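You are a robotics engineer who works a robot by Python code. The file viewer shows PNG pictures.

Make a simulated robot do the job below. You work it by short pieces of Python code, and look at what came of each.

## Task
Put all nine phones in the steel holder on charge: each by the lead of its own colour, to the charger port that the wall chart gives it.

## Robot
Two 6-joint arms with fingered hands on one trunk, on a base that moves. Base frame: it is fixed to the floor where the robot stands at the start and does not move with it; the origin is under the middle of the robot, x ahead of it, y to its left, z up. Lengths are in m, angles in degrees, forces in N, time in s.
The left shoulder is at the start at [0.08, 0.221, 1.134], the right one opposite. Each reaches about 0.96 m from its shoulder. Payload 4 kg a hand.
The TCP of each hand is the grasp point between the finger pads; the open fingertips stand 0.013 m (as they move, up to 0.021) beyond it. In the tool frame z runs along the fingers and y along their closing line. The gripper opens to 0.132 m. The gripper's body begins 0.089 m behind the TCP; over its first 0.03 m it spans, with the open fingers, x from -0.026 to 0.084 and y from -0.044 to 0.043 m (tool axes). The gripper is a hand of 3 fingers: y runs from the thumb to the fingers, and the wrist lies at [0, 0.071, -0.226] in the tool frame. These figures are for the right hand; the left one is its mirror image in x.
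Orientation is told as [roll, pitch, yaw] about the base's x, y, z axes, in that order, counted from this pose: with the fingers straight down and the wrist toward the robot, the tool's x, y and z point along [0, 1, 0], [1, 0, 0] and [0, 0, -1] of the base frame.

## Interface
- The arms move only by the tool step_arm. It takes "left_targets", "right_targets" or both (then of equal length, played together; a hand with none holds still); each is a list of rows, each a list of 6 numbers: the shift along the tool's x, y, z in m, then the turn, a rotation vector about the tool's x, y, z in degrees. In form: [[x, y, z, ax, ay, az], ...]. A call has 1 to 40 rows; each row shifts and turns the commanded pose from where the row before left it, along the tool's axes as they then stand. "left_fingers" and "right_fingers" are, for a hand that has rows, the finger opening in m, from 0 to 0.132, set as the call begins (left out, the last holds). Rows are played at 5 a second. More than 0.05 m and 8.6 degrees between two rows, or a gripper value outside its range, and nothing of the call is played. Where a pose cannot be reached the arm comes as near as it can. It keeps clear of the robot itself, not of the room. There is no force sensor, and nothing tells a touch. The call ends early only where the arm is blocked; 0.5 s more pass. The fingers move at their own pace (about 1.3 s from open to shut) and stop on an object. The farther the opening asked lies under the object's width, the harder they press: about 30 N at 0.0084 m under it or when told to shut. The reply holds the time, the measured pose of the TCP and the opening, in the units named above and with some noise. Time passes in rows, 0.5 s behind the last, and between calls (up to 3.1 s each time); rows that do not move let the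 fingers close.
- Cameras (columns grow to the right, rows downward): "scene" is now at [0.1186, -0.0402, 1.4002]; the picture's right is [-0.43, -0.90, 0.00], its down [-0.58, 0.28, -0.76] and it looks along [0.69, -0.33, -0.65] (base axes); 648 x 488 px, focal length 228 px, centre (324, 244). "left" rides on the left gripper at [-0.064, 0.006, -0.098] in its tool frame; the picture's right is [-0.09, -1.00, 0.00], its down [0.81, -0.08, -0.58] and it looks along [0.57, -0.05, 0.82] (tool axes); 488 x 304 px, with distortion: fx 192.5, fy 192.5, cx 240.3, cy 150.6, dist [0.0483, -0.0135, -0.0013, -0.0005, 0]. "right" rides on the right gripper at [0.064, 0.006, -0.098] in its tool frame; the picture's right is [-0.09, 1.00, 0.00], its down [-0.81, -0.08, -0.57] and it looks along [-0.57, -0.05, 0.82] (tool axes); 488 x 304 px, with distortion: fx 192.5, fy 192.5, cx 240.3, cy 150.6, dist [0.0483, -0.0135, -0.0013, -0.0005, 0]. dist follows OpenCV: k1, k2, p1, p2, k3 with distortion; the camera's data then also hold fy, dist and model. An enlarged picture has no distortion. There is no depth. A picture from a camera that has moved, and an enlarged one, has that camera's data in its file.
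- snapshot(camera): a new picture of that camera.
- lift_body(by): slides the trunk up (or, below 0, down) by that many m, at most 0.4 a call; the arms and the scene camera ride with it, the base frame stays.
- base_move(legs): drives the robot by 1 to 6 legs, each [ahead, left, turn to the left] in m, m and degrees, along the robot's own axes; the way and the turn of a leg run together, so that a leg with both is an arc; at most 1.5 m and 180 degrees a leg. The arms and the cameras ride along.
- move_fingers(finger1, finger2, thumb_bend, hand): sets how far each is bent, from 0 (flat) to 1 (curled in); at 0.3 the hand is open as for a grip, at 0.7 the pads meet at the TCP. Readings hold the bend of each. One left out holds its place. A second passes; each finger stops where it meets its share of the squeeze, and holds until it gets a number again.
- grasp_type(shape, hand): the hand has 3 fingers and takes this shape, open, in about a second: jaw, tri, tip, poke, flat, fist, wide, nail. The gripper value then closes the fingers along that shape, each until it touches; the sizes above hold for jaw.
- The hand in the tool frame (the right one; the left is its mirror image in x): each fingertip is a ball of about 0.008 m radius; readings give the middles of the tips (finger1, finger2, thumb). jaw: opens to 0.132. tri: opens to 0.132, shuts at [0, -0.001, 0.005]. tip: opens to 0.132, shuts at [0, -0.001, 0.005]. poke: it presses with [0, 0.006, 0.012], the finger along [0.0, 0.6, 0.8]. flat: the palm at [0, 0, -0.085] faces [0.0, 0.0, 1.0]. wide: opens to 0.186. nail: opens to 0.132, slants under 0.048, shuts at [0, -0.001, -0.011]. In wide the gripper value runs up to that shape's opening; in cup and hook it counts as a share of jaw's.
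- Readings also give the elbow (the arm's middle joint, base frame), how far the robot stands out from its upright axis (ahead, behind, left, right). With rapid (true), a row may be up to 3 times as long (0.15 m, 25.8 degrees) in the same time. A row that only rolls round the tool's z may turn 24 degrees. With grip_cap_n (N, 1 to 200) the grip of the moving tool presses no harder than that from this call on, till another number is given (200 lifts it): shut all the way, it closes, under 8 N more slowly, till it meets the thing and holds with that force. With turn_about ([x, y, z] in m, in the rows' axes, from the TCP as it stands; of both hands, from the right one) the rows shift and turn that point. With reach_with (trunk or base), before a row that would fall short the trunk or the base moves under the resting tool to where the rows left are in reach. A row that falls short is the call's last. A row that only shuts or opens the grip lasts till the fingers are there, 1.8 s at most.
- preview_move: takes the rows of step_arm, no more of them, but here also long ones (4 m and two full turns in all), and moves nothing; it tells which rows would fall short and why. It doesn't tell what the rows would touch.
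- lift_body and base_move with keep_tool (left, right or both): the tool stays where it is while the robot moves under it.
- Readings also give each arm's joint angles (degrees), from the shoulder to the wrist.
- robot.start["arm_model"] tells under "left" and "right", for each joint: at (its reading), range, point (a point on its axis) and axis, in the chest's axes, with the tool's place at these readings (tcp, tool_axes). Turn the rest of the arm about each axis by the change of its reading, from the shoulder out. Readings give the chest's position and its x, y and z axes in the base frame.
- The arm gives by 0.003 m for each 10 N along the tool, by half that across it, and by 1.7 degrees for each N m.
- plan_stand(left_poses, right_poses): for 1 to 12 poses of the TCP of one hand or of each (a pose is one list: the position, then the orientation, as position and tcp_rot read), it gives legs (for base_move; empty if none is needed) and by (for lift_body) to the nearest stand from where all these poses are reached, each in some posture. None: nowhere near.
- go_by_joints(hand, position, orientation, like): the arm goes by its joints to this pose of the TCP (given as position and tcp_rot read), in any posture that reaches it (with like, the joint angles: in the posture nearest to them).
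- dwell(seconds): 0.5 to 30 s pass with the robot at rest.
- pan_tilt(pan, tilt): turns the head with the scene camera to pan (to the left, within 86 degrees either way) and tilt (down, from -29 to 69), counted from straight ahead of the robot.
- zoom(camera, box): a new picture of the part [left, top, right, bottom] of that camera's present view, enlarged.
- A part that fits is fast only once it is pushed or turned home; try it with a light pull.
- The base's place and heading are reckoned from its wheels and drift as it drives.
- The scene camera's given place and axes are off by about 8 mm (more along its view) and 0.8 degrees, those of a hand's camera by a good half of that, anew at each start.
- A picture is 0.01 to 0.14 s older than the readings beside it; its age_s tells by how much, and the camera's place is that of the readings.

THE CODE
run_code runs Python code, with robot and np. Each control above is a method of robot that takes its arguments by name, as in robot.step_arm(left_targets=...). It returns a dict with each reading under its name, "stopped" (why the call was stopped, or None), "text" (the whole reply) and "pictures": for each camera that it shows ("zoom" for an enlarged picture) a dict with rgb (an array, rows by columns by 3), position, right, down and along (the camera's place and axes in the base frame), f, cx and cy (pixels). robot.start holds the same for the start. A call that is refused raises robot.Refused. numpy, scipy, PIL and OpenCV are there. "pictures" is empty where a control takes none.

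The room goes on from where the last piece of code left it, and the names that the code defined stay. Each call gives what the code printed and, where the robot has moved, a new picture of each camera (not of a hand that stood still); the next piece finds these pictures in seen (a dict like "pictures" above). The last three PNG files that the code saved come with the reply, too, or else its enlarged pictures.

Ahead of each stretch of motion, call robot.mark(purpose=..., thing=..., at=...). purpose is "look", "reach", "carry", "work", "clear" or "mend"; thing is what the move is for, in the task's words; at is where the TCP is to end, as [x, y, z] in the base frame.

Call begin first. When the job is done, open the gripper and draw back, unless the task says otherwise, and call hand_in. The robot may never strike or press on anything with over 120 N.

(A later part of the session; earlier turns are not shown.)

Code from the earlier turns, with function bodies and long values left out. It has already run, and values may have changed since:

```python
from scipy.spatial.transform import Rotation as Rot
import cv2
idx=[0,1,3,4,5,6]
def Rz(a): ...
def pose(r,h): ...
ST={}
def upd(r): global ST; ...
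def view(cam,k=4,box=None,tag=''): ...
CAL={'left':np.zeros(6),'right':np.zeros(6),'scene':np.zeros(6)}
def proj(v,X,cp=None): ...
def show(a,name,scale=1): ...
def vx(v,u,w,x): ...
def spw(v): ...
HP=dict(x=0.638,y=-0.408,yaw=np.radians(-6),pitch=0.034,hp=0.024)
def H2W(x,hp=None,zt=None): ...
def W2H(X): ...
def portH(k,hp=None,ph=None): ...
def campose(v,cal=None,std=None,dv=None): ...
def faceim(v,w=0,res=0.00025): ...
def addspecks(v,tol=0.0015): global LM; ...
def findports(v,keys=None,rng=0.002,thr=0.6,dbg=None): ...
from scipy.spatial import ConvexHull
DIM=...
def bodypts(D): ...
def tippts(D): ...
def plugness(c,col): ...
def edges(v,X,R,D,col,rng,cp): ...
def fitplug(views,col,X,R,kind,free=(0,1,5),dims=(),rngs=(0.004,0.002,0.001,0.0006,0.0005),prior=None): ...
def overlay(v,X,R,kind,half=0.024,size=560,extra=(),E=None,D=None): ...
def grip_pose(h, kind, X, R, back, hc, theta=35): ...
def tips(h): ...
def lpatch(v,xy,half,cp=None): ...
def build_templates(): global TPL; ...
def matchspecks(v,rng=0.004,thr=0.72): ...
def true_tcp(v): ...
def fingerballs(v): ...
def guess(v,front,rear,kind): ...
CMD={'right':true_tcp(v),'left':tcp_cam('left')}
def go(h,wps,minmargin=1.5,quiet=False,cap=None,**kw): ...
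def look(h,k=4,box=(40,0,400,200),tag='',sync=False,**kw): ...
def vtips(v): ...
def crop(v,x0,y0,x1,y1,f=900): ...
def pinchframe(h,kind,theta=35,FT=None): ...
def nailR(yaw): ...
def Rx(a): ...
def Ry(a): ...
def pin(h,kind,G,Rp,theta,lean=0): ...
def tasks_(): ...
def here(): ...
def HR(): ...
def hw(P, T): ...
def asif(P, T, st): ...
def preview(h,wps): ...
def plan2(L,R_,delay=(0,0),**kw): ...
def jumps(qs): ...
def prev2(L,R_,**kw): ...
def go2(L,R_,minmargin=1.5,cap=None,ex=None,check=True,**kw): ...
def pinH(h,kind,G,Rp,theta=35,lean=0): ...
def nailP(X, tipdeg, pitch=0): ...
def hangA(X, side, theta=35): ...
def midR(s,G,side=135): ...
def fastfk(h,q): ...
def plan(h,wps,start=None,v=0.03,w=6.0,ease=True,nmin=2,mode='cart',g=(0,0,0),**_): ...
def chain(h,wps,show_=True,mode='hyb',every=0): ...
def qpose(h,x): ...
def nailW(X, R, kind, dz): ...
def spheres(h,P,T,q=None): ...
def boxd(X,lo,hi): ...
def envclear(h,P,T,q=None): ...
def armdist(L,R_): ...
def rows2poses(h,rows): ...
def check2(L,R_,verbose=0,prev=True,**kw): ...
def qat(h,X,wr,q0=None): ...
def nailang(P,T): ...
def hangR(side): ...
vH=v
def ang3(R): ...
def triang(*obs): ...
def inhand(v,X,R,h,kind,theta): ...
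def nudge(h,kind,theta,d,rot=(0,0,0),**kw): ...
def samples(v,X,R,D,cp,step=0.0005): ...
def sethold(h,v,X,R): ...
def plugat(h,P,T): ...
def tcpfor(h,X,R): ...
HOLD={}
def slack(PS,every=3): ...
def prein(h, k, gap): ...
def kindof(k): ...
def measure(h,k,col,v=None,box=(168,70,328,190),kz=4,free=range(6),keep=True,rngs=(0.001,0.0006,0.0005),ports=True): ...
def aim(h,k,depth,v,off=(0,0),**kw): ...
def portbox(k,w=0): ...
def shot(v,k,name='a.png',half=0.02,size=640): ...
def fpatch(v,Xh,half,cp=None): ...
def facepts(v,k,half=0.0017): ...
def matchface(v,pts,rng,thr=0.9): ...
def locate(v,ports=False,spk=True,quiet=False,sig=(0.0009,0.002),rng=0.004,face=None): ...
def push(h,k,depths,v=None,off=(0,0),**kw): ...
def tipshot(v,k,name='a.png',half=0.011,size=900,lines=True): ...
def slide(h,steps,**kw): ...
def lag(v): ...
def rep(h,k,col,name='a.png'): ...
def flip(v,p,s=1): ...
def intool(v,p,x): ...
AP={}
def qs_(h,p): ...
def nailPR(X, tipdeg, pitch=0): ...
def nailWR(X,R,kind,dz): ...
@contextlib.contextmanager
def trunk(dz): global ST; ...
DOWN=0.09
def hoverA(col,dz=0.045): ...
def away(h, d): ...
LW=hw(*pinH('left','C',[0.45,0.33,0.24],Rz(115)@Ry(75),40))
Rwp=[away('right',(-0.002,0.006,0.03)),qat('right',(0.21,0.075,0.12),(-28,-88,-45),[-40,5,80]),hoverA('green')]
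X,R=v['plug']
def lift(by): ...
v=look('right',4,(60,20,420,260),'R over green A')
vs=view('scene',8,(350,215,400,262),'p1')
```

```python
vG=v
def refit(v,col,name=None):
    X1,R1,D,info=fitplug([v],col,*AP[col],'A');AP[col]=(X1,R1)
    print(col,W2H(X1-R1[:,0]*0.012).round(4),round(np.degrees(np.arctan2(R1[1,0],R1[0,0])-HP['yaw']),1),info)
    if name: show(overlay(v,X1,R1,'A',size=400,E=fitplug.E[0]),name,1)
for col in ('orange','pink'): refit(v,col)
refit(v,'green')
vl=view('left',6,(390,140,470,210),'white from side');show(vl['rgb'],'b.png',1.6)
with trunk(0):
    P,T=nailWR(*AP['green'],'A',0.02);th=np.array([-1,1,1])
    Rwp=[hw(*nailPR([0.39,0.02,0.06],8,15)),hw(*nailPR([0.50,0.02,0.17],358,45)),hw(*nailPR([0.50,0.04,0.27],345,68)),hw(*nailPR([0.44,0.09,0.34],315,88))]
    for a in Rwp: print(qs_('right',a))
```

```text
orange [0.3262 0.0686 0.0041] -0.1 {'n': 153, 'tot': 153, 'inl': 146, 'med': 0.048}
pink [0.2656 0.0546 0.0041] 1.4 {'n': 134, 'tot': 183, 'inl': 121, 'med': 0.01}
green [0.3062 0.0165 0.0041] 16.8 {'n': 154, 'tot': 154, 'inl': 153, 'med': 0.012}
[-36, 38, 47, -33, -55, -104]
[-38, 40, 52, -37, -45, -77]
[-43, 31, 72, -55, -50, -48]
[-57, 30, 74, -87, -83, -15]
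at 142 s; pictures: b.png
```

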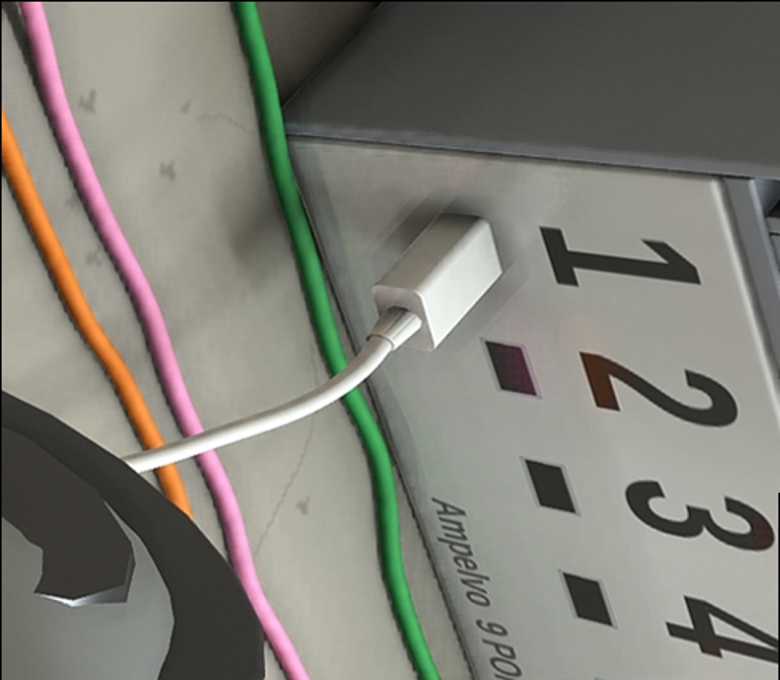

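```python
def rowsto(h,poses):
    rows=[];p,R=CMD[h]
    for a,b in poses: rows.append(np.r_[R.T@(a-p),np.degrees(Rot.from_matrix(R.T@b).as_rotvec())].tolist());p,R=a,b
    return rows,(p,R)
def runposes(h,poses,**kw):
    rows,end=rowsto(h,poses);upd(robot.step_arm(**{h+'_targets':rows},**kw));CMD[h]=end
    if ST['stopped']: print('STOPPED',ST['stopped']);CMD[h]=pose(ST,h);raise RuntimeError('stopped')
def pickA(col,v,opening=0.025,side=0.0,deep=0.0008):
    CMD['right']=true_tcp(v);X,R=AP[col];X=X+R[:,1]*side
    runposes('right',[nailWR(X,R,'A',z) for z in (0.044,0.042,0.039,0.035,0.029,0.021,0.012,0.004,-deep)],right_fingers=opening,grip_cap_n=5)
    print('down',ST['right_gripper_width'],ST['right_fingertips'])
    v1=view('right',4,[183,90,305,166],'down');P,T=locate(v1,quiet=True)
    upd(robot.step_arm(right_targets=[[0]*6],right_fingers=0.0,grip_cap_n=5));print('shut',ST['right_gripper_width'],ST['right_fingertips'])
    v2=view('right',4,[183,90,305,166],'shut')
    robot.mark(purpose='carry',thing=col+' lead',at=H2W(np.array([0.44,0.09,0.45])).round(3).tolist())
    P,T=CMD['right'];runposes('right',[(P+[0,0,z],T) for z in (0.006,0.014,0.022)]);print('up',ST['right_gripper_width'],ST['right_fingertips'],ST['t'])
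    v3=view('right',4,[183,90,305,166],'up')
    show(np.hstack([a['rgb'][::-1,::-1][:300,:480] for a in(v1,v2,v3)]),'a.png',1);return v3
v=pickA('green',vG)
```

```text
down 0.0269 [[0.0121, 0.0219, -0.0113], [-0.0114, 0.0203, -0.0104], [-0.0002, -0.0209, -0.0129]]
shut 0.0123 [[0.0121, 0.0141, -0.0111], [-0.0122, 0.0141, -0.0109], [-0.0006, -0.0147, -0.0137]]
up 0.0001 [[0.012, 0.0073, -0.0114], [-0.0122, 0.0073, -0.0109], [0.0003, -0.0079, -0.0126]] 146.9
at 147 s; pictures: scene, right, a.png
```

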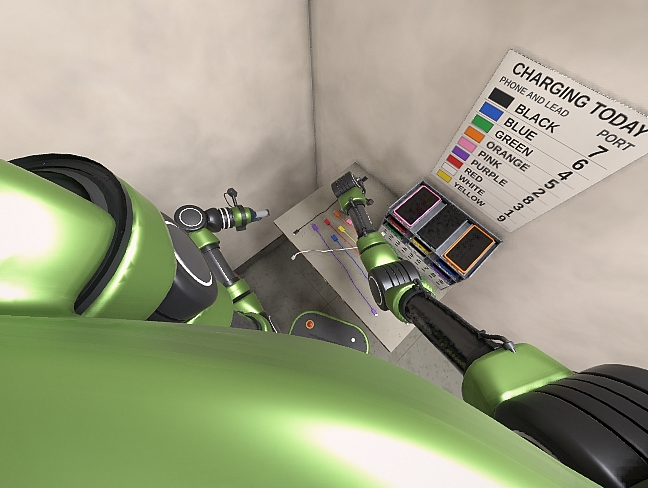

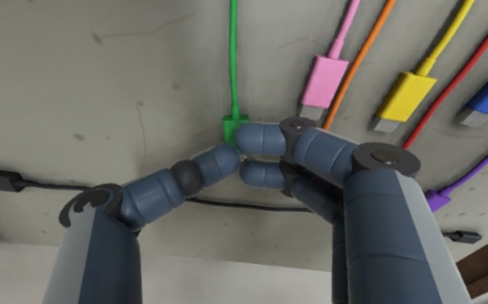

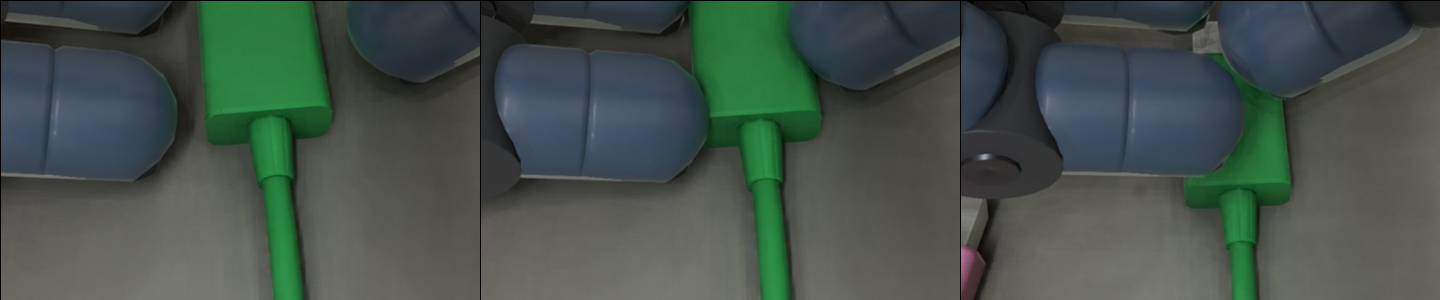

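```python
def pickA(col,v,opening=0.024,side=0.0,deep=0.0008,zs=(0.044,0.042,0.039,0.035,0.029,0.021,0.012,0.004),cap=8):
    if v is not None: CMD['right']=true_tcp(v)
    X,R=AP[col];X=X+R[:,1]*side;box=[183,100,305,176]
    runposes('right',[nailWR(X,R,'A',z) for z in list(zs)+[-deep]],right_fingers=opening,grip_cap_n=cap)
    upd(robot.step_arm(right_targets=[[0]*6],right_fingers=0.0,grip_cap_n=cap));print('shut',ST['right_gripper_width'],ST['right_fingertips'])
    v1=view('right',4,box,'shut')
    robot.mark(purpose='carry',thing=col+' lead',at=H2W(np.array([0.44,0.09,0.45])).round(3).tolist())
    P,T=CMD['right'];runposes('right',[(P+[0,0,z/1000],T) for z in (1.5,2.5,3.3,4,4.7,5.4,6.1,6.8,7.6,8.6,10,13,18)]);print('up',ST['right_gripper_width'],ST['right_fingertips'],ST['t'])
    v3=view('right',4,box,'up')
    show(np.hstack([a['rgb'][::-1,::-1][:300,:480] for a in(v1,v3)]),'a.png',1.3);return v3
robot.mark(purpose='mend',thing='green lead, charger-end plug',at=nailWR(*AP['green'],'A',0)[0].round(3).tolist())
v=pickA('green',None,zs=(0.020,0.016,0.010,0.004))
```

```text
shut 0.0116 [[0.0114, 0.0142, -0.0107], [-0.0124, 0.0134, -0.01], [0.0002, -0.0151, -0.0119]]
up 0.0094 [[0.0125, 0.0112, -0.0115], [-0.0124, 0.0121, -0.0106], [0.0013, -0.0127, -0.0124]] 152.6
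at 153 s; pictures: scene, right, a.png
```

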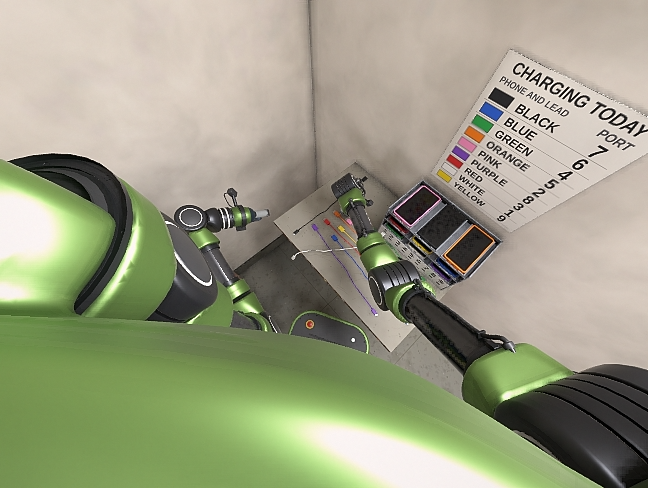

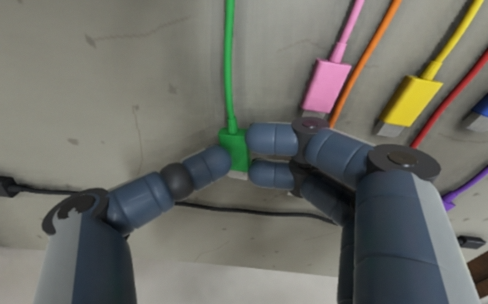

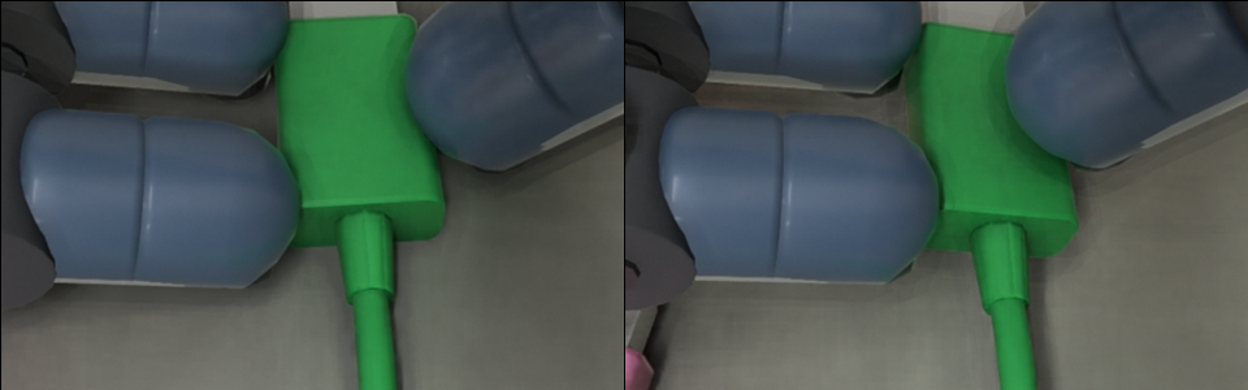

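```python
Rwp=[hw(*nailPR([0.39,0.02,0.06],8,15)),hw(*nailPR([0.50,0.015,0.17],358,45)),hw(*nailPR([0.495,0.01,0.28],345,68)),hw(*nailPR([0.43,0.02,0.345],312,88))]
PS=check2(None,Rwp,verbose=4,v=0.03,w=6,mode='hyb',g=(0,0,-0.007))
with trunk(0.11):
    Rh=(Rwp[-1][0]+[0,0,0.11],Rwp[-1][1])
    for s in (120,130,140):
        p=hw(*pinH('left','C',[0.43,0.02,0.06],Rz(s)@Ry(90),40));print(s,qs_('left',p),round(armdist(p,Rh)*1000),{k:round(b*1000) for k,b in envclear('left',*p).items()})
```

```text
right 22 rows margin 18 jump 7 {'wall': (152, 8), 'holder': (65, 0), 'table': (26, 0), 'desk': (405, 21)} end q [-50.  31.  72. -86. -79. -15.]
  arms apart mm 112 at row 21 end 112
    0 (array([0.32, 0.02, 0.02]), array([ -35.,   32.,   53.,  -34.,  -59., -119.])) 204
    4 (array([0.41, 0.02, 0.07]), array([ -36.,   39.,   46.,  -33.,  -53., -100.])) 198
    8 (array([0.5 , 0.02, 0.15]), array([-38.,  43.,  47., -36., -45., -80.])) 202
    12 (array([0.5 , 0.01, 0.26]), array([-39.,  33.,  69., -47., -47., -58.])) 202
    16 (array([0.48, 0.01, 0.32]), array([-44.,  31.,  76., -65., -57., -36.])) 177
    20 (array([0.44, 0.01, 0.34]), array([-50.,  31.,  73., -84., -78., -16.])) 117
   ['every row is in reach']
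120 [5, 9, 56, 98, -39, 24] 99 {'wall': 200, 'holder': 185, 'table': 50, 'desk': 311}
130 [-1, 7, 58, 110, -26, 19] 97 {'wall': 195, 'holder': 161, 'table': 50, 'desk': 310}
140 [-6, 8, 58, 138, -14, -5] 87 {'wall': 189, 'holder': 139, 'table': 50, 'desk': 314}
at 153 s; pictures: scene
```

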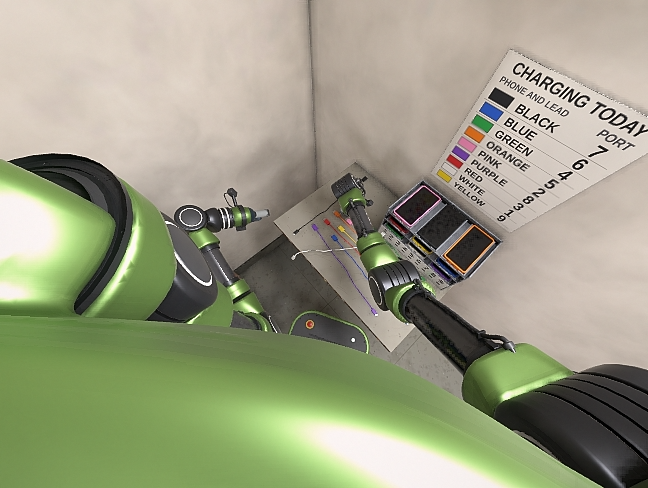

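```python
Rwp[-1]=hw(*nailPR([0.43,0.02,0.345],307,88))
go2(None,Rwp,v=0.03,w=6,mode='hyb',g=(0,0,-0.007));print(ST['right_gripper_width'])
assert ST['right_gripper_width']>0.004
lift(0.11);print(ST['right_gripper_width'])
assert ST['right_gripper_width']>0.004
SIDEC=125;GC=np.array([0.432,0.018,0.061])
Lpre=hw(*pinH('left','C',GC+Rz(SIDEC)[:,0]*0.04,Rz(SIDEC)@Ry(90),40))
PS=check2([Lpre],None,v=0.04,w=8,mode='hyb',prev=False)
robot.mark(purpose='reach',thing='green lead, phone-end plug',at=H2W(GC).round(3).tolist())
go2([Lpre],None,v=0.04,w=8,mode='hyb');print(ST['right_gripper_width'])
v=look('left',4,(60,0,420,260),'L pre green C');show(v['rgb'][::-1,::-1],'a.png',0.7)
```

```text
right 22 rows; margin 17 reading-cmd [-0.1  0.8  0.1] [ 0.03 -0.45 -0.17] chest 1.4712 t 157.8
0.0093
lift 0.11 got 0.1068 chest 1.578 stopped None t 159.8
0.0093
  left 11 rows margin 15 jump 8 {'wall': (228, 10), 'holder': (177, 10), 'table': (51, 10), 'desk': (261, 6)} end q [  2.   1.  67.  99. -32.  27.]
  arms apart mm 100 at row 0 end 116
left 11 rows; margin 15 reading-cmd [-2.2  2.4  3.3] [-0.21  0.16  0.07] chest 1.578 t 163.7
0.0093
locate L pre green C 10 [] 0 med 0.05 dv [ 0.51 -2.49 -0.5 ] [0.05 0.18 0.2 ] sd [0.16 0.17 0.11]
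   true-cmd mm [-1.78  0.64  3.28] [-0.54  0.27  0.12]
at 164 s; pictures: scene, right, left, a.png
```

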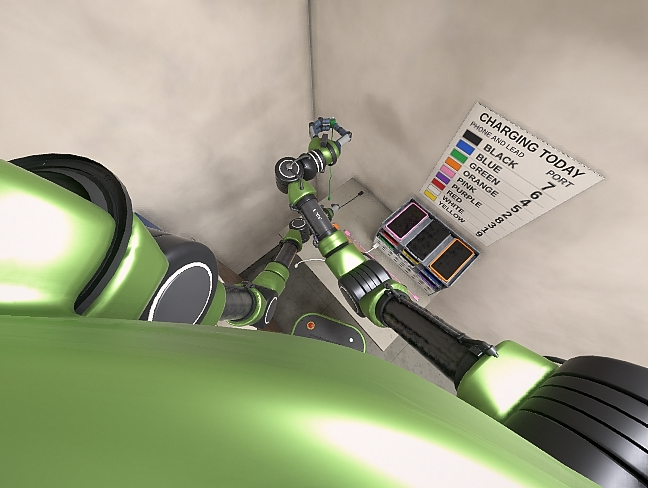

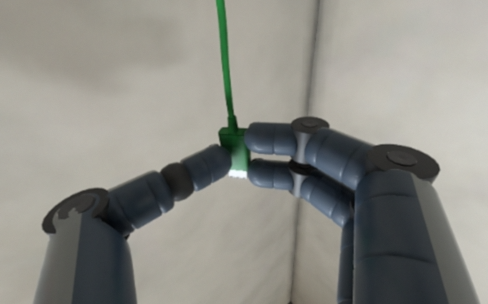

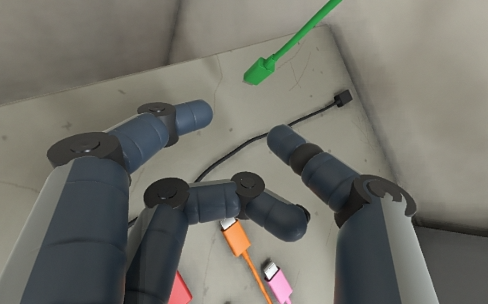

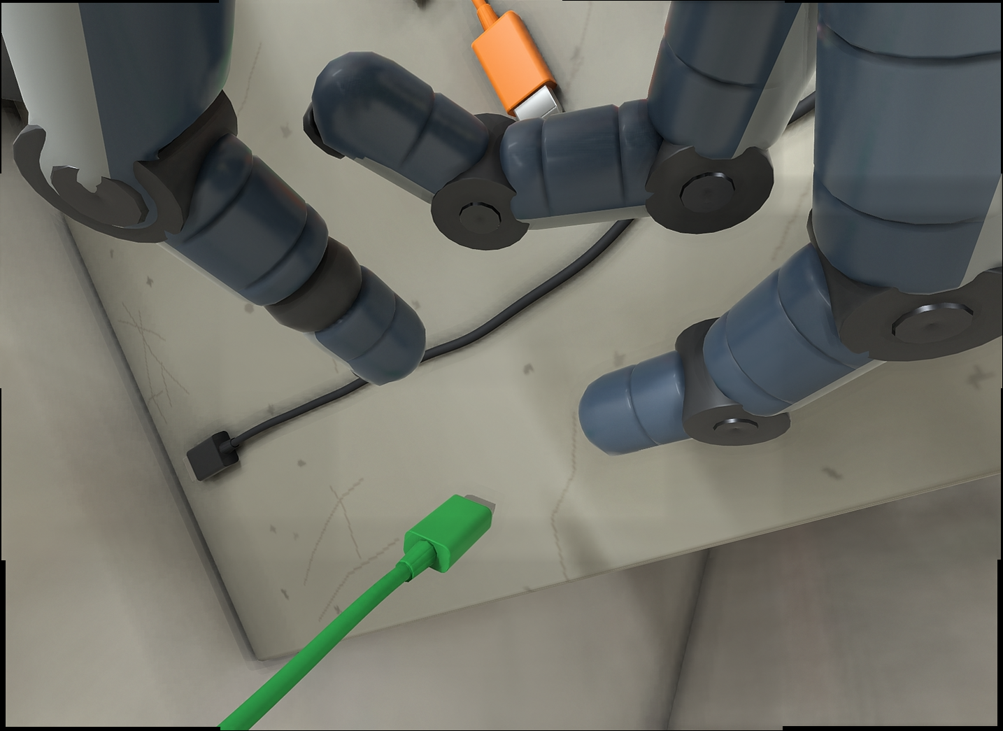

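```python
def findplug(v,col,kind,X0,R0,rng=(0.035,0.015),twists=(0,-18,18),quiet=False,more=()):
    """coarse search in the picture for the plug's body near the pose X0,R0, then outline fits"""
    cp=campose(v);D=DIM[kind];pm=cv2.GaussianBlur(plugness(v['rgb'],col).astype(np.float32),(0,0),2)
    if col in('white','black'): pm=pm-np.median(pm)
    uv=proj(v,X0+bodypts(D)@R0.T,cp);hull=uv[ConvexHull(uv).vertices];c=hull.mean(0);px=v['f']/np.linalg.norm(X0-cp[0]);m=int(0.003*px)
    n=int(np.abs(hull-c).max())+m+2;t=np.zeros((2*n+1,2*n+1),np.uint8);cv2.fillConvexPoly(t,np.round(hull-c+n).astype(np.int32),1)
    ring=cv2.dilate(t,cv2.getStructuringElement(cv2.MORPH_ELLIPSE,(2*m+1,2*m+1)))-t;k=t/t.sum()-ring/ring.sum()
    sc=cv2.filter2D(pm,-1,k.astype(np.float32),borderType=cv2.BORDER_REPLICATE)
    best=[]
    for a in np.arange(-rng[0],rng[0]+1e-6,0.001):
        for b in np.arange(-rng[1],rng[1]+1e-6,0.001):
            X=X0+R0@[a,b,0];p=proj(v,X-R0[:,0]*D['L']/2,cp)-proj(v,X0-R0[:,0]*D['L']/2,cp)+c
            if 0<=p[0]<sc.shape[1]-1 and 0<=p[1]<sc.shape[0]-1: best.append((sc[int(p[1]),int(p[0])],a,b))
    s,a,b=max(best);X=X0+R0@[a,b,0];res=[]
    for tw in twists:
        try:
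            r=fitplug([v]+list(more),col,X,R0@Rx(tw),kind,free=range(6),rngs=(0.003,0.003,0.002,0.001,0.0006,0.0005));res.append((r[3]['inl']/max(r[3]['tot'],1)-r[3]['med'],r,fitplug.E))
        except Exception as e: print('fit failed',e)
    res.sort(key=lambda r:-r[0]);X,R,D,info=res[0][1];v['plug']=(X,R);v['E']=res[0][2][0]
    if not quiet: print('  ',col,kind,'score',round(float(s),2),W2H(X).round(4),ang3(R),info,'others',[(round(r[0],2),ang3(r[1][1])['side']) for r in res[1:]])
    return X,R
vC=v
X,R=findplug(v,'green','C',H2W(GC-[0,0,0.013]),hangR(SIDEC))
show(overlay(v,X,R,'C',size=500,half=0.018,E=v['E']),'a.png',1)
print([a.round(1) for a in inhand(v,X,R,'left','C',40)])
```

```text
green C score 0.61 [0.4334 0.0172 0.049 ] {'fw': array([ 0.015, -0.004, -1.   ]), 'side': 142.0} {'n': 116, 'tot': 116, 'inl': 116, 'med': 0.012} others [(0.99, 142.0), (0.99, 142.0)]
[array([ 15.5,  -1.9, -42.8]), array([-16.9,   0.5,  -1. ])]
at 164 s; pictures: a.png
```

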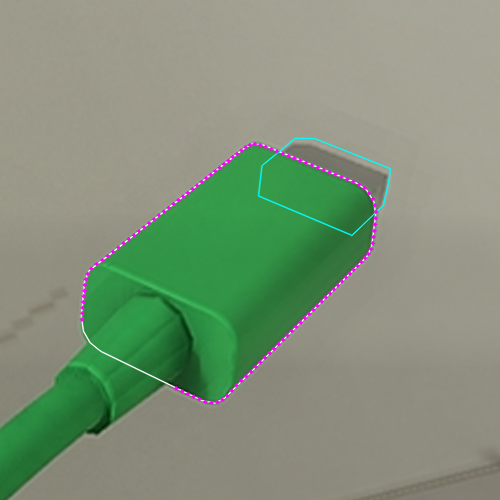

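```python
def tipsheet(v,r=0.008,half=0.016,size=420,which=(0,2,1)):
    cp=campose(v);out=[]
    for c3 in vtips(v)[list(which)]:
        c=proj(v,c3,cp);dist=np.linalg.norm(c3-cp[0]);px=v['f']/((c3-cp[0])@cp[1][:,2]);s=size/(2*half*px)
        M=np.array([[-s,0,size/2-0.5+s*(c[0]-0.5)],[0,-s,size/2-0.5+s*(c[1]-0.5)]]);im=cv2.warpAffine(v['rgb'],M,(size,size),flags=cv2.INTER_CUBIC)
        d=(c3-cp[0])/dist;e1=np.cross(d,[0,0,1.]);e1/=np.linalg.norm(e1);e2=np.cross(d,e1);a=np.linspace(0,2*np.pi,48)[:,None]
        uv=proj(v,c3+r*(np.cos(a)*e1+np.sin(a)*e2),cp);cv2.polylines(im,[np.round(((uv-c)*-s+size/2-0.5)*8).astype(np.int32)],True,(255,255,0),1,cv2.LINE_AA,3);out.append(im)
    return np.hstack(out)
show(np.vstack([tipsheet(vC),tipsheet(vH)]),'a.png',1);print(vC['st']['left_fingertips'],vH['st']['right_fingertips'],CAL)
```

```text
[[-0.012, 0.0241, 0.005], [0.012, -0.0204, -0.0439], [0.0005, -0.0242, 0.0041]] [[0.012, 0.0249, 0.0044], [-0.012, -0.0215, -0.0442], [-0.0002, -0.0264, 0.0037]] {'left': array([-0.0005,  0.0033,  0.0054, -0.0037,  0.0089, -0.0005]), 'right': array([ 0.0018, -0.0011,  0.0051,  0.0021, -0.0044,  0.0014]), 'scene': array([-0.0017, -0.0002,  0.0019, -0.0156,  0.009 ,  0.0232])}
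at 164 s; pictures: a.png
```

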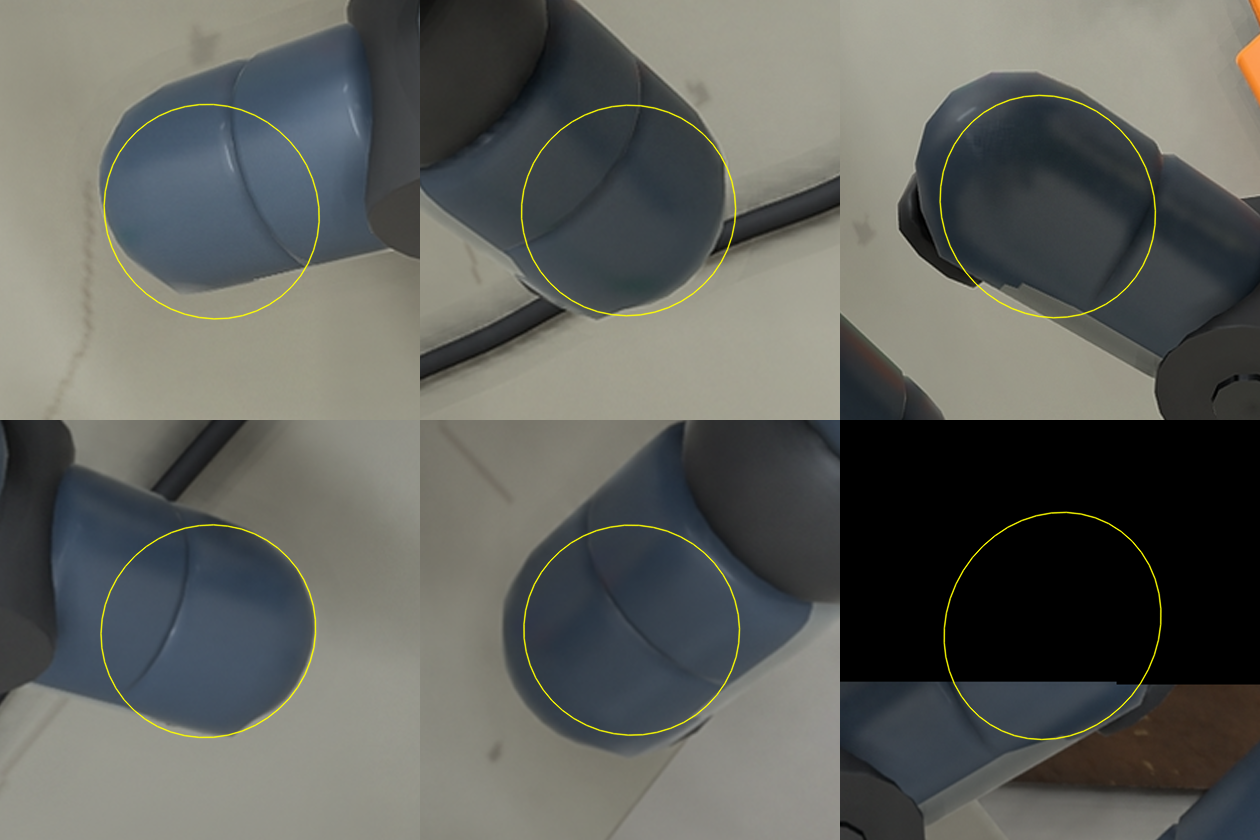

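```python
CAL['left']=CAL['left']+np.array([-0.0004,-0.0016,0,0,0,0]);locate(vC)
X,R=findplug(vC,'green','C',X,R,rng=(0.004,0.004),twists=(0,))
CMD['left']=true_tcp(vC)
def turnabout(P,T,c,deg): return c+Rz(deg)@(P-c),Rz(deg)@T
PA_,TA_=CMD['right'];cA=PA_+TA_@[0,0,-0.003]
R2_=Rz(-15)@R
BACKC=0.0125
Lp=pin('left','C',X-R[:,0]*BACKC-R2_[:,2]*0.0007,R2_,40)
go2([Lp],[turnabout(PA_,TA_,cA,-15)],v=0.01,w=4)
v=look('left',4,(148,40,348,200),'L round green C')
X,R=findplug(v,'green','C',X,R2_,rng=(0.005,0.005),twists=(0,))
print([a.round(2) for a in inhand(v,X,R,'left','C',40)],ST['right_gripper_width'])
show(overlay(v,X,R,'C',size=600,half=0.035,E=v['E']),'a.png',1)
```

```text
locate L pre green C 10 [] 0 med 0.07 dv [ 0.9  -0.86 -0.5 ] [0.05 0.18 0.2 ] sd [0.17 0.17 0.12]
   green C score 0.64 [0.4334 0.0172 0.049 ] {'fw': array([ 0.015, -0.004, -1.   ]), 'side': 142.0} {'n': 116, 'tot': 116, 'inl': 116, 'med': 0.012} others []
left 7 rows; margin 33 reading-cmd [ 2.4  0.1 -1.9] [ 0.41  0.21 -0.26] chest 1.5775 t 165.9
right 7 rows; margin 13 reading-cmd [-1.4  2.9  2.5] [ 0.   -0.   -0.27] chest 1.5775 t 165.9
locate L round green C 3 [] 0 med 0.06 dv [ 1.    0.47 -0.69] [0.   0.1  0.09] sd [0.5  0.42 0.54]
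   true-cmd mm [ 1.66 -1.26 -1.04] [ 0.34  0.26 -0.31]
   green C score 0.53 [0.4305 0.0169 0.0492] {'fw': array([ 0.01 , -0.009, -1.   ]), 'side': 126.5} {'n': 91, 'tot': 91, 'inl': 91, 'med': 0.026} others []
[array([11.2 ,  3.18,  4.06]), array([0.24, 0.36, 0.18])] 0.0093
at 166 s; pictures: scene, right, left, a.png
```

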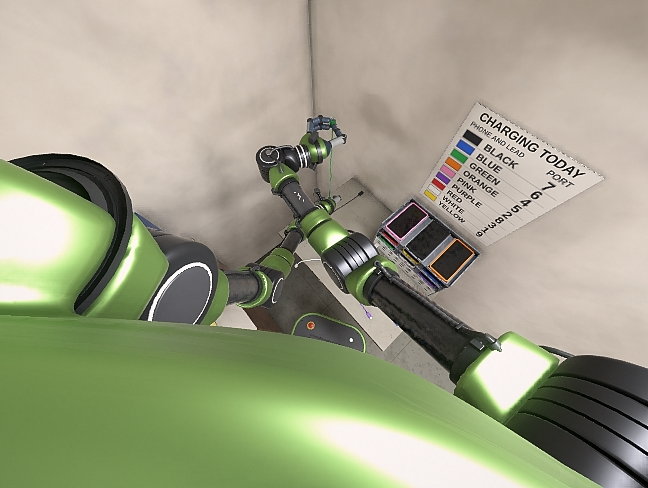

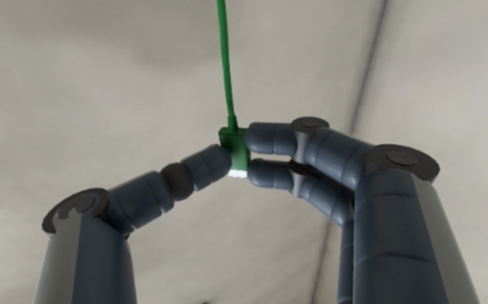

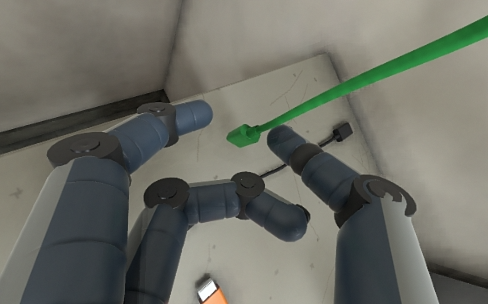

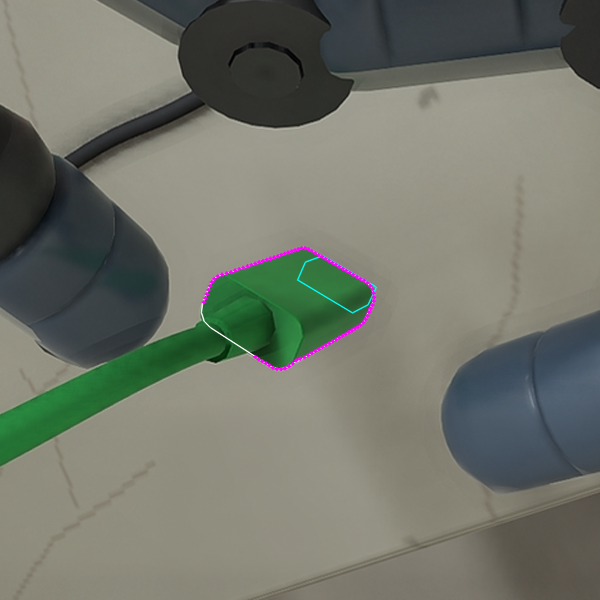

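```python
def centre(h,col,kind,theta,v,back,tol=(2.0,2.0,0.6),maxit=2,zoff=0.0,boost=0.25):
    """nudge the open pinch till the plug sits on the pinch line; v is a view with v['plug']"""
    for it in range(maxit+1):
        X,R=v['plug'];e,r=inhand(v,X,R,h,kind,theta);e=e-[back*1000,0,zoff];print('   off',e.round(2),r.round(1))
        if (np.abs(e)<tol).all() and abs(r[0])<5 or it==maxit: return v
        e[2]+=np.sign(e[2])*min(abs(e[2])*boost,0.5)
        nudge(h,kind,theta,e,np.where(np.abs(r)>2,r,0),quiet=True)
        v=view(h,4,[183,90,305,166],f'{h} round {col} {kind}');locate(v,quiet=True)
        findplug(v,col,kind,X,R,rng=(0.004,0.004),twists=(0,),quiet=True)
def closeon(h,col,kind,theta,v,cap,name='a.png'):
    X,R=v['plug']
    if cap: upd(robot.step_arm(**{h+'_targets':[[0]*6]},grip_cap_n=cap))
    upd(robot.move_fingers(finger1=0.76,thumb_bend=0.76,hand=h))
    print('closed',ST[h+'_bend'],ST[h+'_gripper_width'],np.array(ST[h+'_fingertips'])[[0,2]].tolist(),'t',ST['t'])
    v=view(h,6,[203,105,284,156],f'{h} pinch {col} {kind}');P,T=locate(v,quiet=True)
    X,R=findplug(v,col,kind,X,R,rng=(0.004,0.006),twists=(0,),quiet=True);sethold(h,v,X,R)
    print('   in hand',[a.round(2) for a in inhand(v,X,R,h,kind,theta)],'balls',((vtips(v)-X)@R*1000).round(1)[[0,2]].tolist())
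    show(overlay(v,X,R,kind,size=520,half=0.02,E=v['E']),name,1);return v
v=centre('left','green','C',40,v,BACKC)
v=closeon('left','green','C',40,v,cap=12)
```

```text
off [-1.3   3.18  4.06] [0.2 0.4 0.2]
   off [-0.25 -0.74 -1.36] [0.4 0.3 0.1]
   off [ 0.47  0.95 -0.11] [ 0.4 -0.   0.2]
closed [0.68, 1.0, 0.72] 0.0095 [[-0.0131, 0.0137, 0.0029], [-0.0004, -0.0081, 0.0031]] t 169.0
   in hand [array([15.78, -3.42,  0.76]), array([ 2.18, -1.3 , -1.53])] balls [[-15.4, -12.8, 1.5], [-15.8, 12.4, 0.5]]
at 169 s; pictures: scene, left, a.png
```

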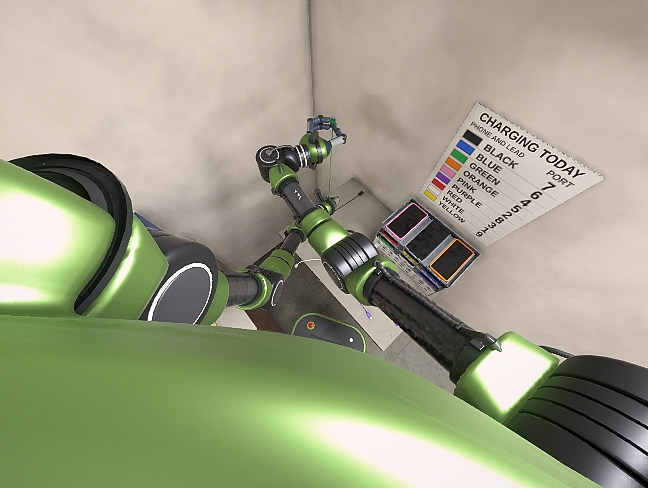

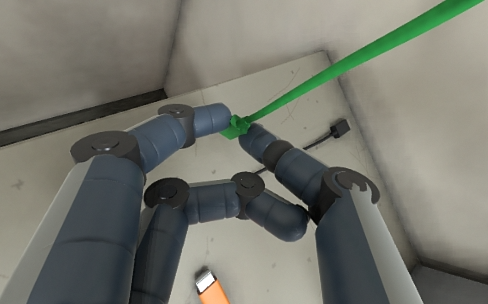

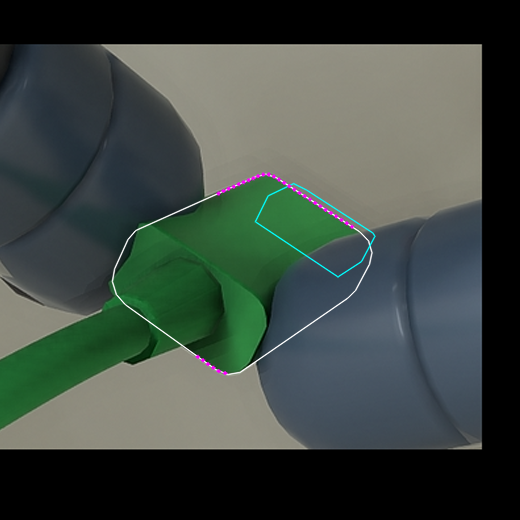

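```python
PINCH={'A':((0.012,0.0145,0.0032),(0,-0.0105,0.0032)),'C':((0.0122,0.0135,0.0032),(0,-0.0083,0.0032))}
def heldR(X,heading,pitchup): return tcpfor('right',H2W(np.array(X,float)),HR()@Rz(heading)@Ry(-pitchup))
def heldL(X,heading,pitchup): return tcpfor('left',H2W(np.array(X,float)),HR()@Rz(heading)@Ry(-pitchup))
HOLD['right']=(np.array([-0.012,0,-0.003]),np.diag([-1.,1,-1]))
print(qs_('left',CMD['left']),qs_('right',CMD['right']))
LHI=heldL([0.41,0.18,0.468],332,80);RLO=hw(*nailPR([0.385,0.19,0.085],150,-58))
print(qs_('left',LHI),qs_('right',RLO))
def twirl():
    L=[qat('left',(0.47,0.13,0.10),(72,-62,26),[10,5,70]),qat('left',(0.50,0.24,0.21),(20,-92,26),[15,0,100]),qat('left',(0.48,0.24,0.36),(-45,-98,22),[-5,0,115]),LHI]
    R_=[qat('right',(0.33,0.02,0.36),(-60,-92,-5),[-45,20,90]),qat('right',(0.24,0.05,0.24),(-5,-85,5),[-30,0,110]),qat('right',(0.29,0.13,0.14),(55,-60,15),[-30,0,90]),RLO]
    return L,R_
Lwp,Rwp=twirl()
PS=check2(Lwp,Rwp,verbose=4,v=0.035,w=7,mode='hyb');slack(PS,4)
```

```text
[0, 7, 59, 105, -29, 21] [-53, 46, 46, -89, -102, -3]
[-25, -12, 114, -94, -88, 29] [-46, 12, 57, 79, -26, 22]
  left 30 rows margin 17 jump 9 {'wall': (206, 0), 'holder': (181, 0), 'table': (55, 0), 'desk': (275, 3)} end q [-25. -12. 114. -94. -88.  29.]
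  right 30 rows margin 14 jump 10 {'wall': (204, 2), 'holder': (67, 18), 'table': (68, 29), 'desk': (331, 29)} end q [-46.  12.  57.  79. -26.  22.]
  arms apart mm 47 at row 29 end 47
    0 (array([0.43, 0.03, 0.06]), array([  3.,   6.,  61., 102., -32.,  22.])) (array([0.43, 0.01, 0.45]), array([ -53.,   44.,   50.,  -87., -101.,   -3.])) 104
    4 (array([0.47, 0.13, 0.1 ]), array([ 22.,  -2.,  80.,  71., -63.,  26.])) (array([0.35, 0.02, 0.38]), array([-50.,  23.,  84., -68., -94.,  -5.])) 140
    8 (array([0.49, 0.21, 0.15]), array([ 28.,  -7., 100.,  44., -82.,  26.])) (array([0.29, 0.03, 0.32]), array([-44.,   9., 101., -44., -90.,  -3.])) 171
    12 (array([0.5 , 0.24, 0.21]), array([ 22.,  -9., 116.,  19., -92.,  26.])) (array([0.25, 0.04, 0.26]), array([-35.,   1., 109., -16., -87.,   3.])) 181
    16 (array([0.49, 0.24, 0.28]), array([  8., -10., 125., -11., -96.,  24.])) (array([0.24, 0.07, 0.21]), array([-28.,  -2., 105.,  10., -81.,   7.])) 155
    20 (array([0.48, 0.24, 0.35]), array([ -6., -11., 127., -40., -98.,  22.])) (array([0.26, 0.1 , 0.18]), array([-26.,  -3.,  96.,  35., -72.,  11.])) 133
    24 (array([0.45, 0.22, 0.41]), array([-18., -11., 123., -68., -95.,  24.])) (array([0.3 , 0.14, 0.13]), array([-30.,  -1.,  82.,  59., -57.,  16.])) 115
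    28 (array([0.41, 0.19, 0.45]), array([-25., -12., 115., -92., -89.,  29.])) (array([0.38, 0.18, 0.08]), array([-45.,  11.,  59.,  77., -29.,  22.])) 54
   ['every row is in reach']
    0 A [0.43 0.02 0.43] (290, 87, 2) C [0.44 0.03 0.08] (120, -87, -3) dist 0.348
    4 A [0.36 0.03 0.37] (283, 65, 22) C [0.47 0.13 0.12] (84, -70, -20) dist 0.293
    8 A [0.3  0.04 0.31] (273, 42, 43) C [0.49 0.2  0.17] (58, -47, -40) dist 0.283
    12 A [0.25 0.06 0.26] (250, 14, 61) C [0.49 0.23 0.22] (39, -23, -50) dist 0.293
    16 A [0.25 0.08 0.22] (223, -13, 58) C [0.48 0.23 0.28] (14, 4, -47) dist 0.281
    20 A [0.27 0.11 0.19] (198, -38, 40) C [0.47 0.23 0.34] (356, 30, -32) dist 0.28
    24 A [0.31 0.14 0.15] (175, -58, 16) C [0.45 0.22 0.4 ] (346, 55, -16) dist 0.293
    28 A [0.39 0.18 0.1 ] (152, -59, 1) C [0.41 0.18 0.44] (333, 79, -1) dist 0.335
    29 A [0.4  0.18 0.1 ] (150, -58, 0) C [0.41 0.18 0.44] (332, 80, 0) dist 0.341
at 169 s; pictures: scene
```

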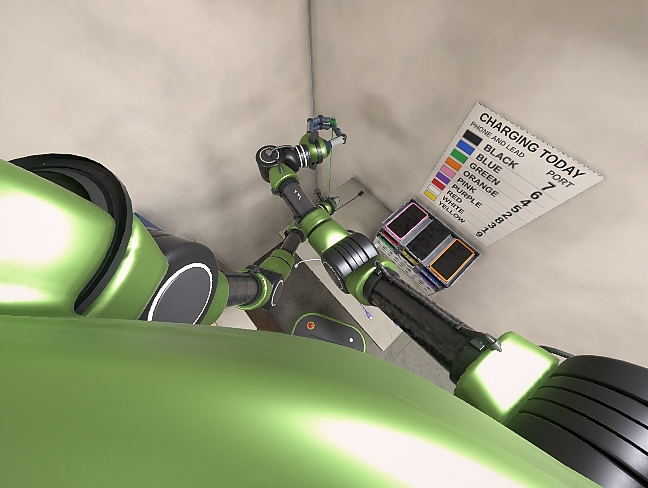

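```python
LHI=heldL([0.42,0.175,0.462],335,66);RLO=hw(*nailPR([0.385,0.19,0.082],152,-60))
Lwp,Rwp=twirl()
PS=check2(Lwp,Rwp,v=0.035,w=7,mode='hyb',prev=False);slack(PS,14)
robot.mark(purpose='carry',thing='green lead, turned end over end to take its charger-end plug',at=RLO[0].round(3).tolist())
go2(Lwp,Rwp,v=0.035,w=7,mode='hyb');print(ST['left_gripper_width'],ST['right_gripper_width'])
```

```text
left 29 rows margin 17 jump 9 {'wall': (206, 0), 'holder': (180, 0), 'table': (55, 0), 'desk': (275, 3)} end q [-26.  -9. 120. -84. -96.  13.]
  right 29 rows margin 14 jump 10 {'wall': (204, 2), 'holder': (70, 17), 'table': (61, 28), 'desk': (333, 28)} end q [-45.  13.  54.  85. -28.  13.]
  arms apart mm 85 at row 28 end 85
    0 A [0.43 0.02 0.43] (290, 86, 2) C [0.44 0.03 0.08] (120, -87, -3) dist 0.348
    14 A [0.25 0.07 0.23] (234, -2, 62) C [0.49 0.23 0.25] (28, -11, -50) dist 0.286
    28 A [0.4  0.18 0.1 ] (152, -60, 0) C [0.41 0.18 0.44] (335, 66, 0) dist 0.339
    28 A [0.4  0.18 0.1 ] (152, -60, 0) C [0.41 0.18 0.44] (335, 66, 0) dist 0.339
left 29 rows; margin 17 reading-cmd [ 1.2 -1.4 -1.1] [0.43 0.11 0.11] chest 1.5832 t 176.1
right 29 rows; margin 14 reading-cmd [-0.4 -0.5  3.1] [-0.11 -0.17 -0.17] chest 1.5832 t 176.1
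0.0094 0.0092
at 176 s; pictures: scene, right, left
```

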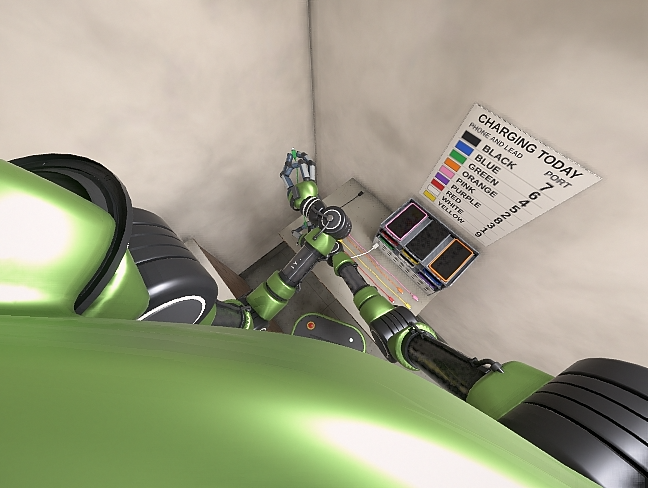

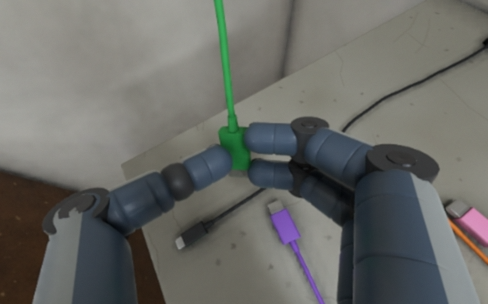

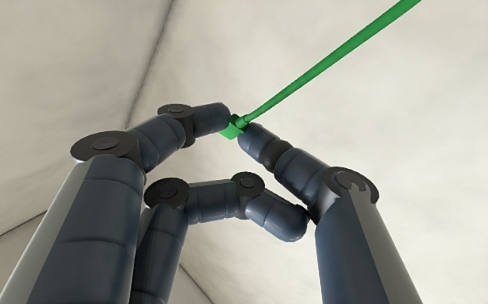

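```python
SIDEA=152;GA=np.array([0.404,0.183,0.066])
def regrip(col):
    pre=hw(*hangA(GA+Rz(SIDEA)[:,0]*0.036,SIDEA))
    robot.mark(purpose='reach',thing=col+' lead, charger-end plug',at=hw(*hangA(GA,SIDEA))[0].round(3).tolist())
    rows,mg,qs=plan('right',[pre],start=CMD['right'],v=0.012,w=6)
    upd(robot.step_arm(right_targets=[[0]*6]+rows.tolist(),right_fingers=0.036,grip_cap_n=28));CMD['right']=pre
    upd(robot.move_fingers(finger1=0.6,finger2=1.0,thumb_bend=0.6,hand='right'));print(ST['right_bend'],ST['t'],qs[-1][idx].round(0))
    v=look('right',4,(100,0,380,200),f'R pre {col} A')
    findplug(v,col,'A',H2W(GA-[0,0,0.015]),hangR(SIDEA));return v
v=regrip('green');show(v['rgb'][::-1,::-1],'a.png',0.6)
print([a.round(1) for a in inhand(v,*v['plug'],'right','A',35)])
```

```text
[0.62, 0.94, 0.6] 180.3 [-48.  11.  51. 127. -24.  -3.]
locate R pre green A 4 [] 0 med 0.06 dv [-0.36  0.01 -0.77] [ 0.04  0.03 -0.07] sd [0.43 0.43 0.54]
   true-cmd mm [1.06 0.23 2.74] [-0.15 -0.09 -0.24]
   green A score 0.63 [0.3963 0.1853 0.0483] {'fw': array([ 0.044,  0.006, -0.999]), 'side': 154.0} {'n': 137, 'tot': 137, 'inl': 136, 'med': 0.019} others [(0.97, 154.0), (0.97, 154.0)]
[array([ 20.5,   2.2, -27.4]), array([-2.3,  1.9, -1.6])]
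at 180 s; pictures: scene, right, a.png
```

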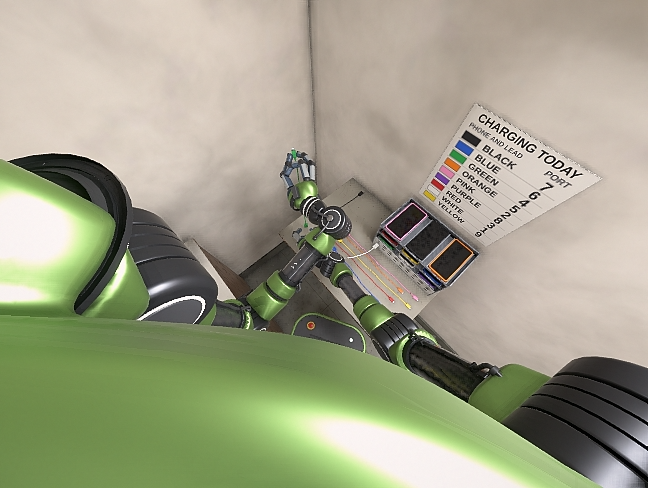

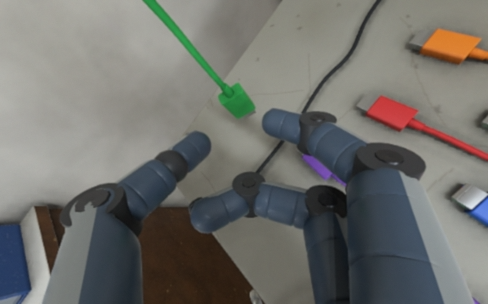

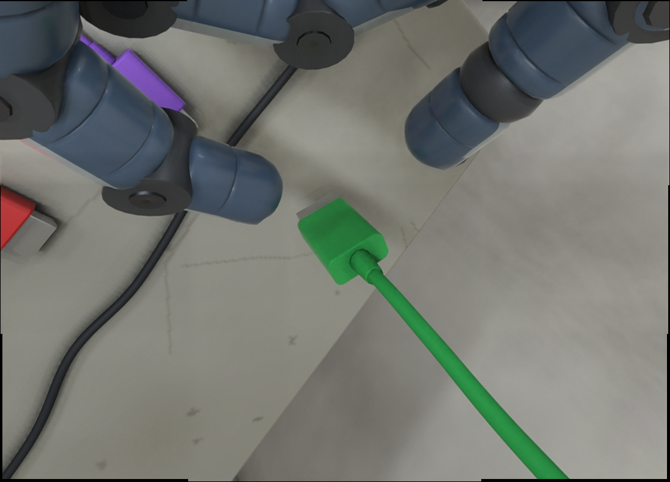

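```python
BACKA=0.016
def goround(h,col,kind,theta,v,back,over=0.0):
    X,R=v['plug'];CMD[h]=true_tcp(v)
    go(h,[pin(h,kind,X-R[:,0]*back-R[:,2]*over,R,theta)],v=0.012,quiet=True)
    v=view(h,4,[183,90,305,166],f'{h} round {col} {kind}');locate(v,quiet=True)
    findplug(v,col,kind,X,R,rng=(0.005,0.005),twists=(0,));return v
v=goround('right','green','A',35,v,BACKA,0.0012)
v=centre('right','green','A',35,v,BACKA)
v=closeon('right','green','A',35,v,cap=None);print(ST['right_bend'])
```

```text
green A score 0.58 [0.3955 0.1852 0.0495] {'fw': array([ 0.045,  0.008, -0.999]), 'side': 153.7} {'n': 123, 'tot': 123, 'inl': 123, 'med': 0.023} others []
   off [0.9  0.47 1.68] [ 0.2 -0.1  0.1]
   off [-1.61 -0.03 -1.  ] [ 0.4 -0.1  0.1]
   off [ 1.   -0.6   0.66] [ 0.3 -0.2  0.1]
closed [0.65, 1.0, 0.7] 0.0121 [[0.012, 0.0173, 0.0044], [0.0005, -0.0079, 0.0045]] t 184.4
   in hand [array([17.07,  4.14,  2.68]), array([-2.79,  0.44, -0.31])] balls [[-15.4, 12.3, -2.5], [-15.7, -15.3, -4.2]]
[0.65, 1.0, 0.7]
at 184 s; pictures: scene, right, a.png
```

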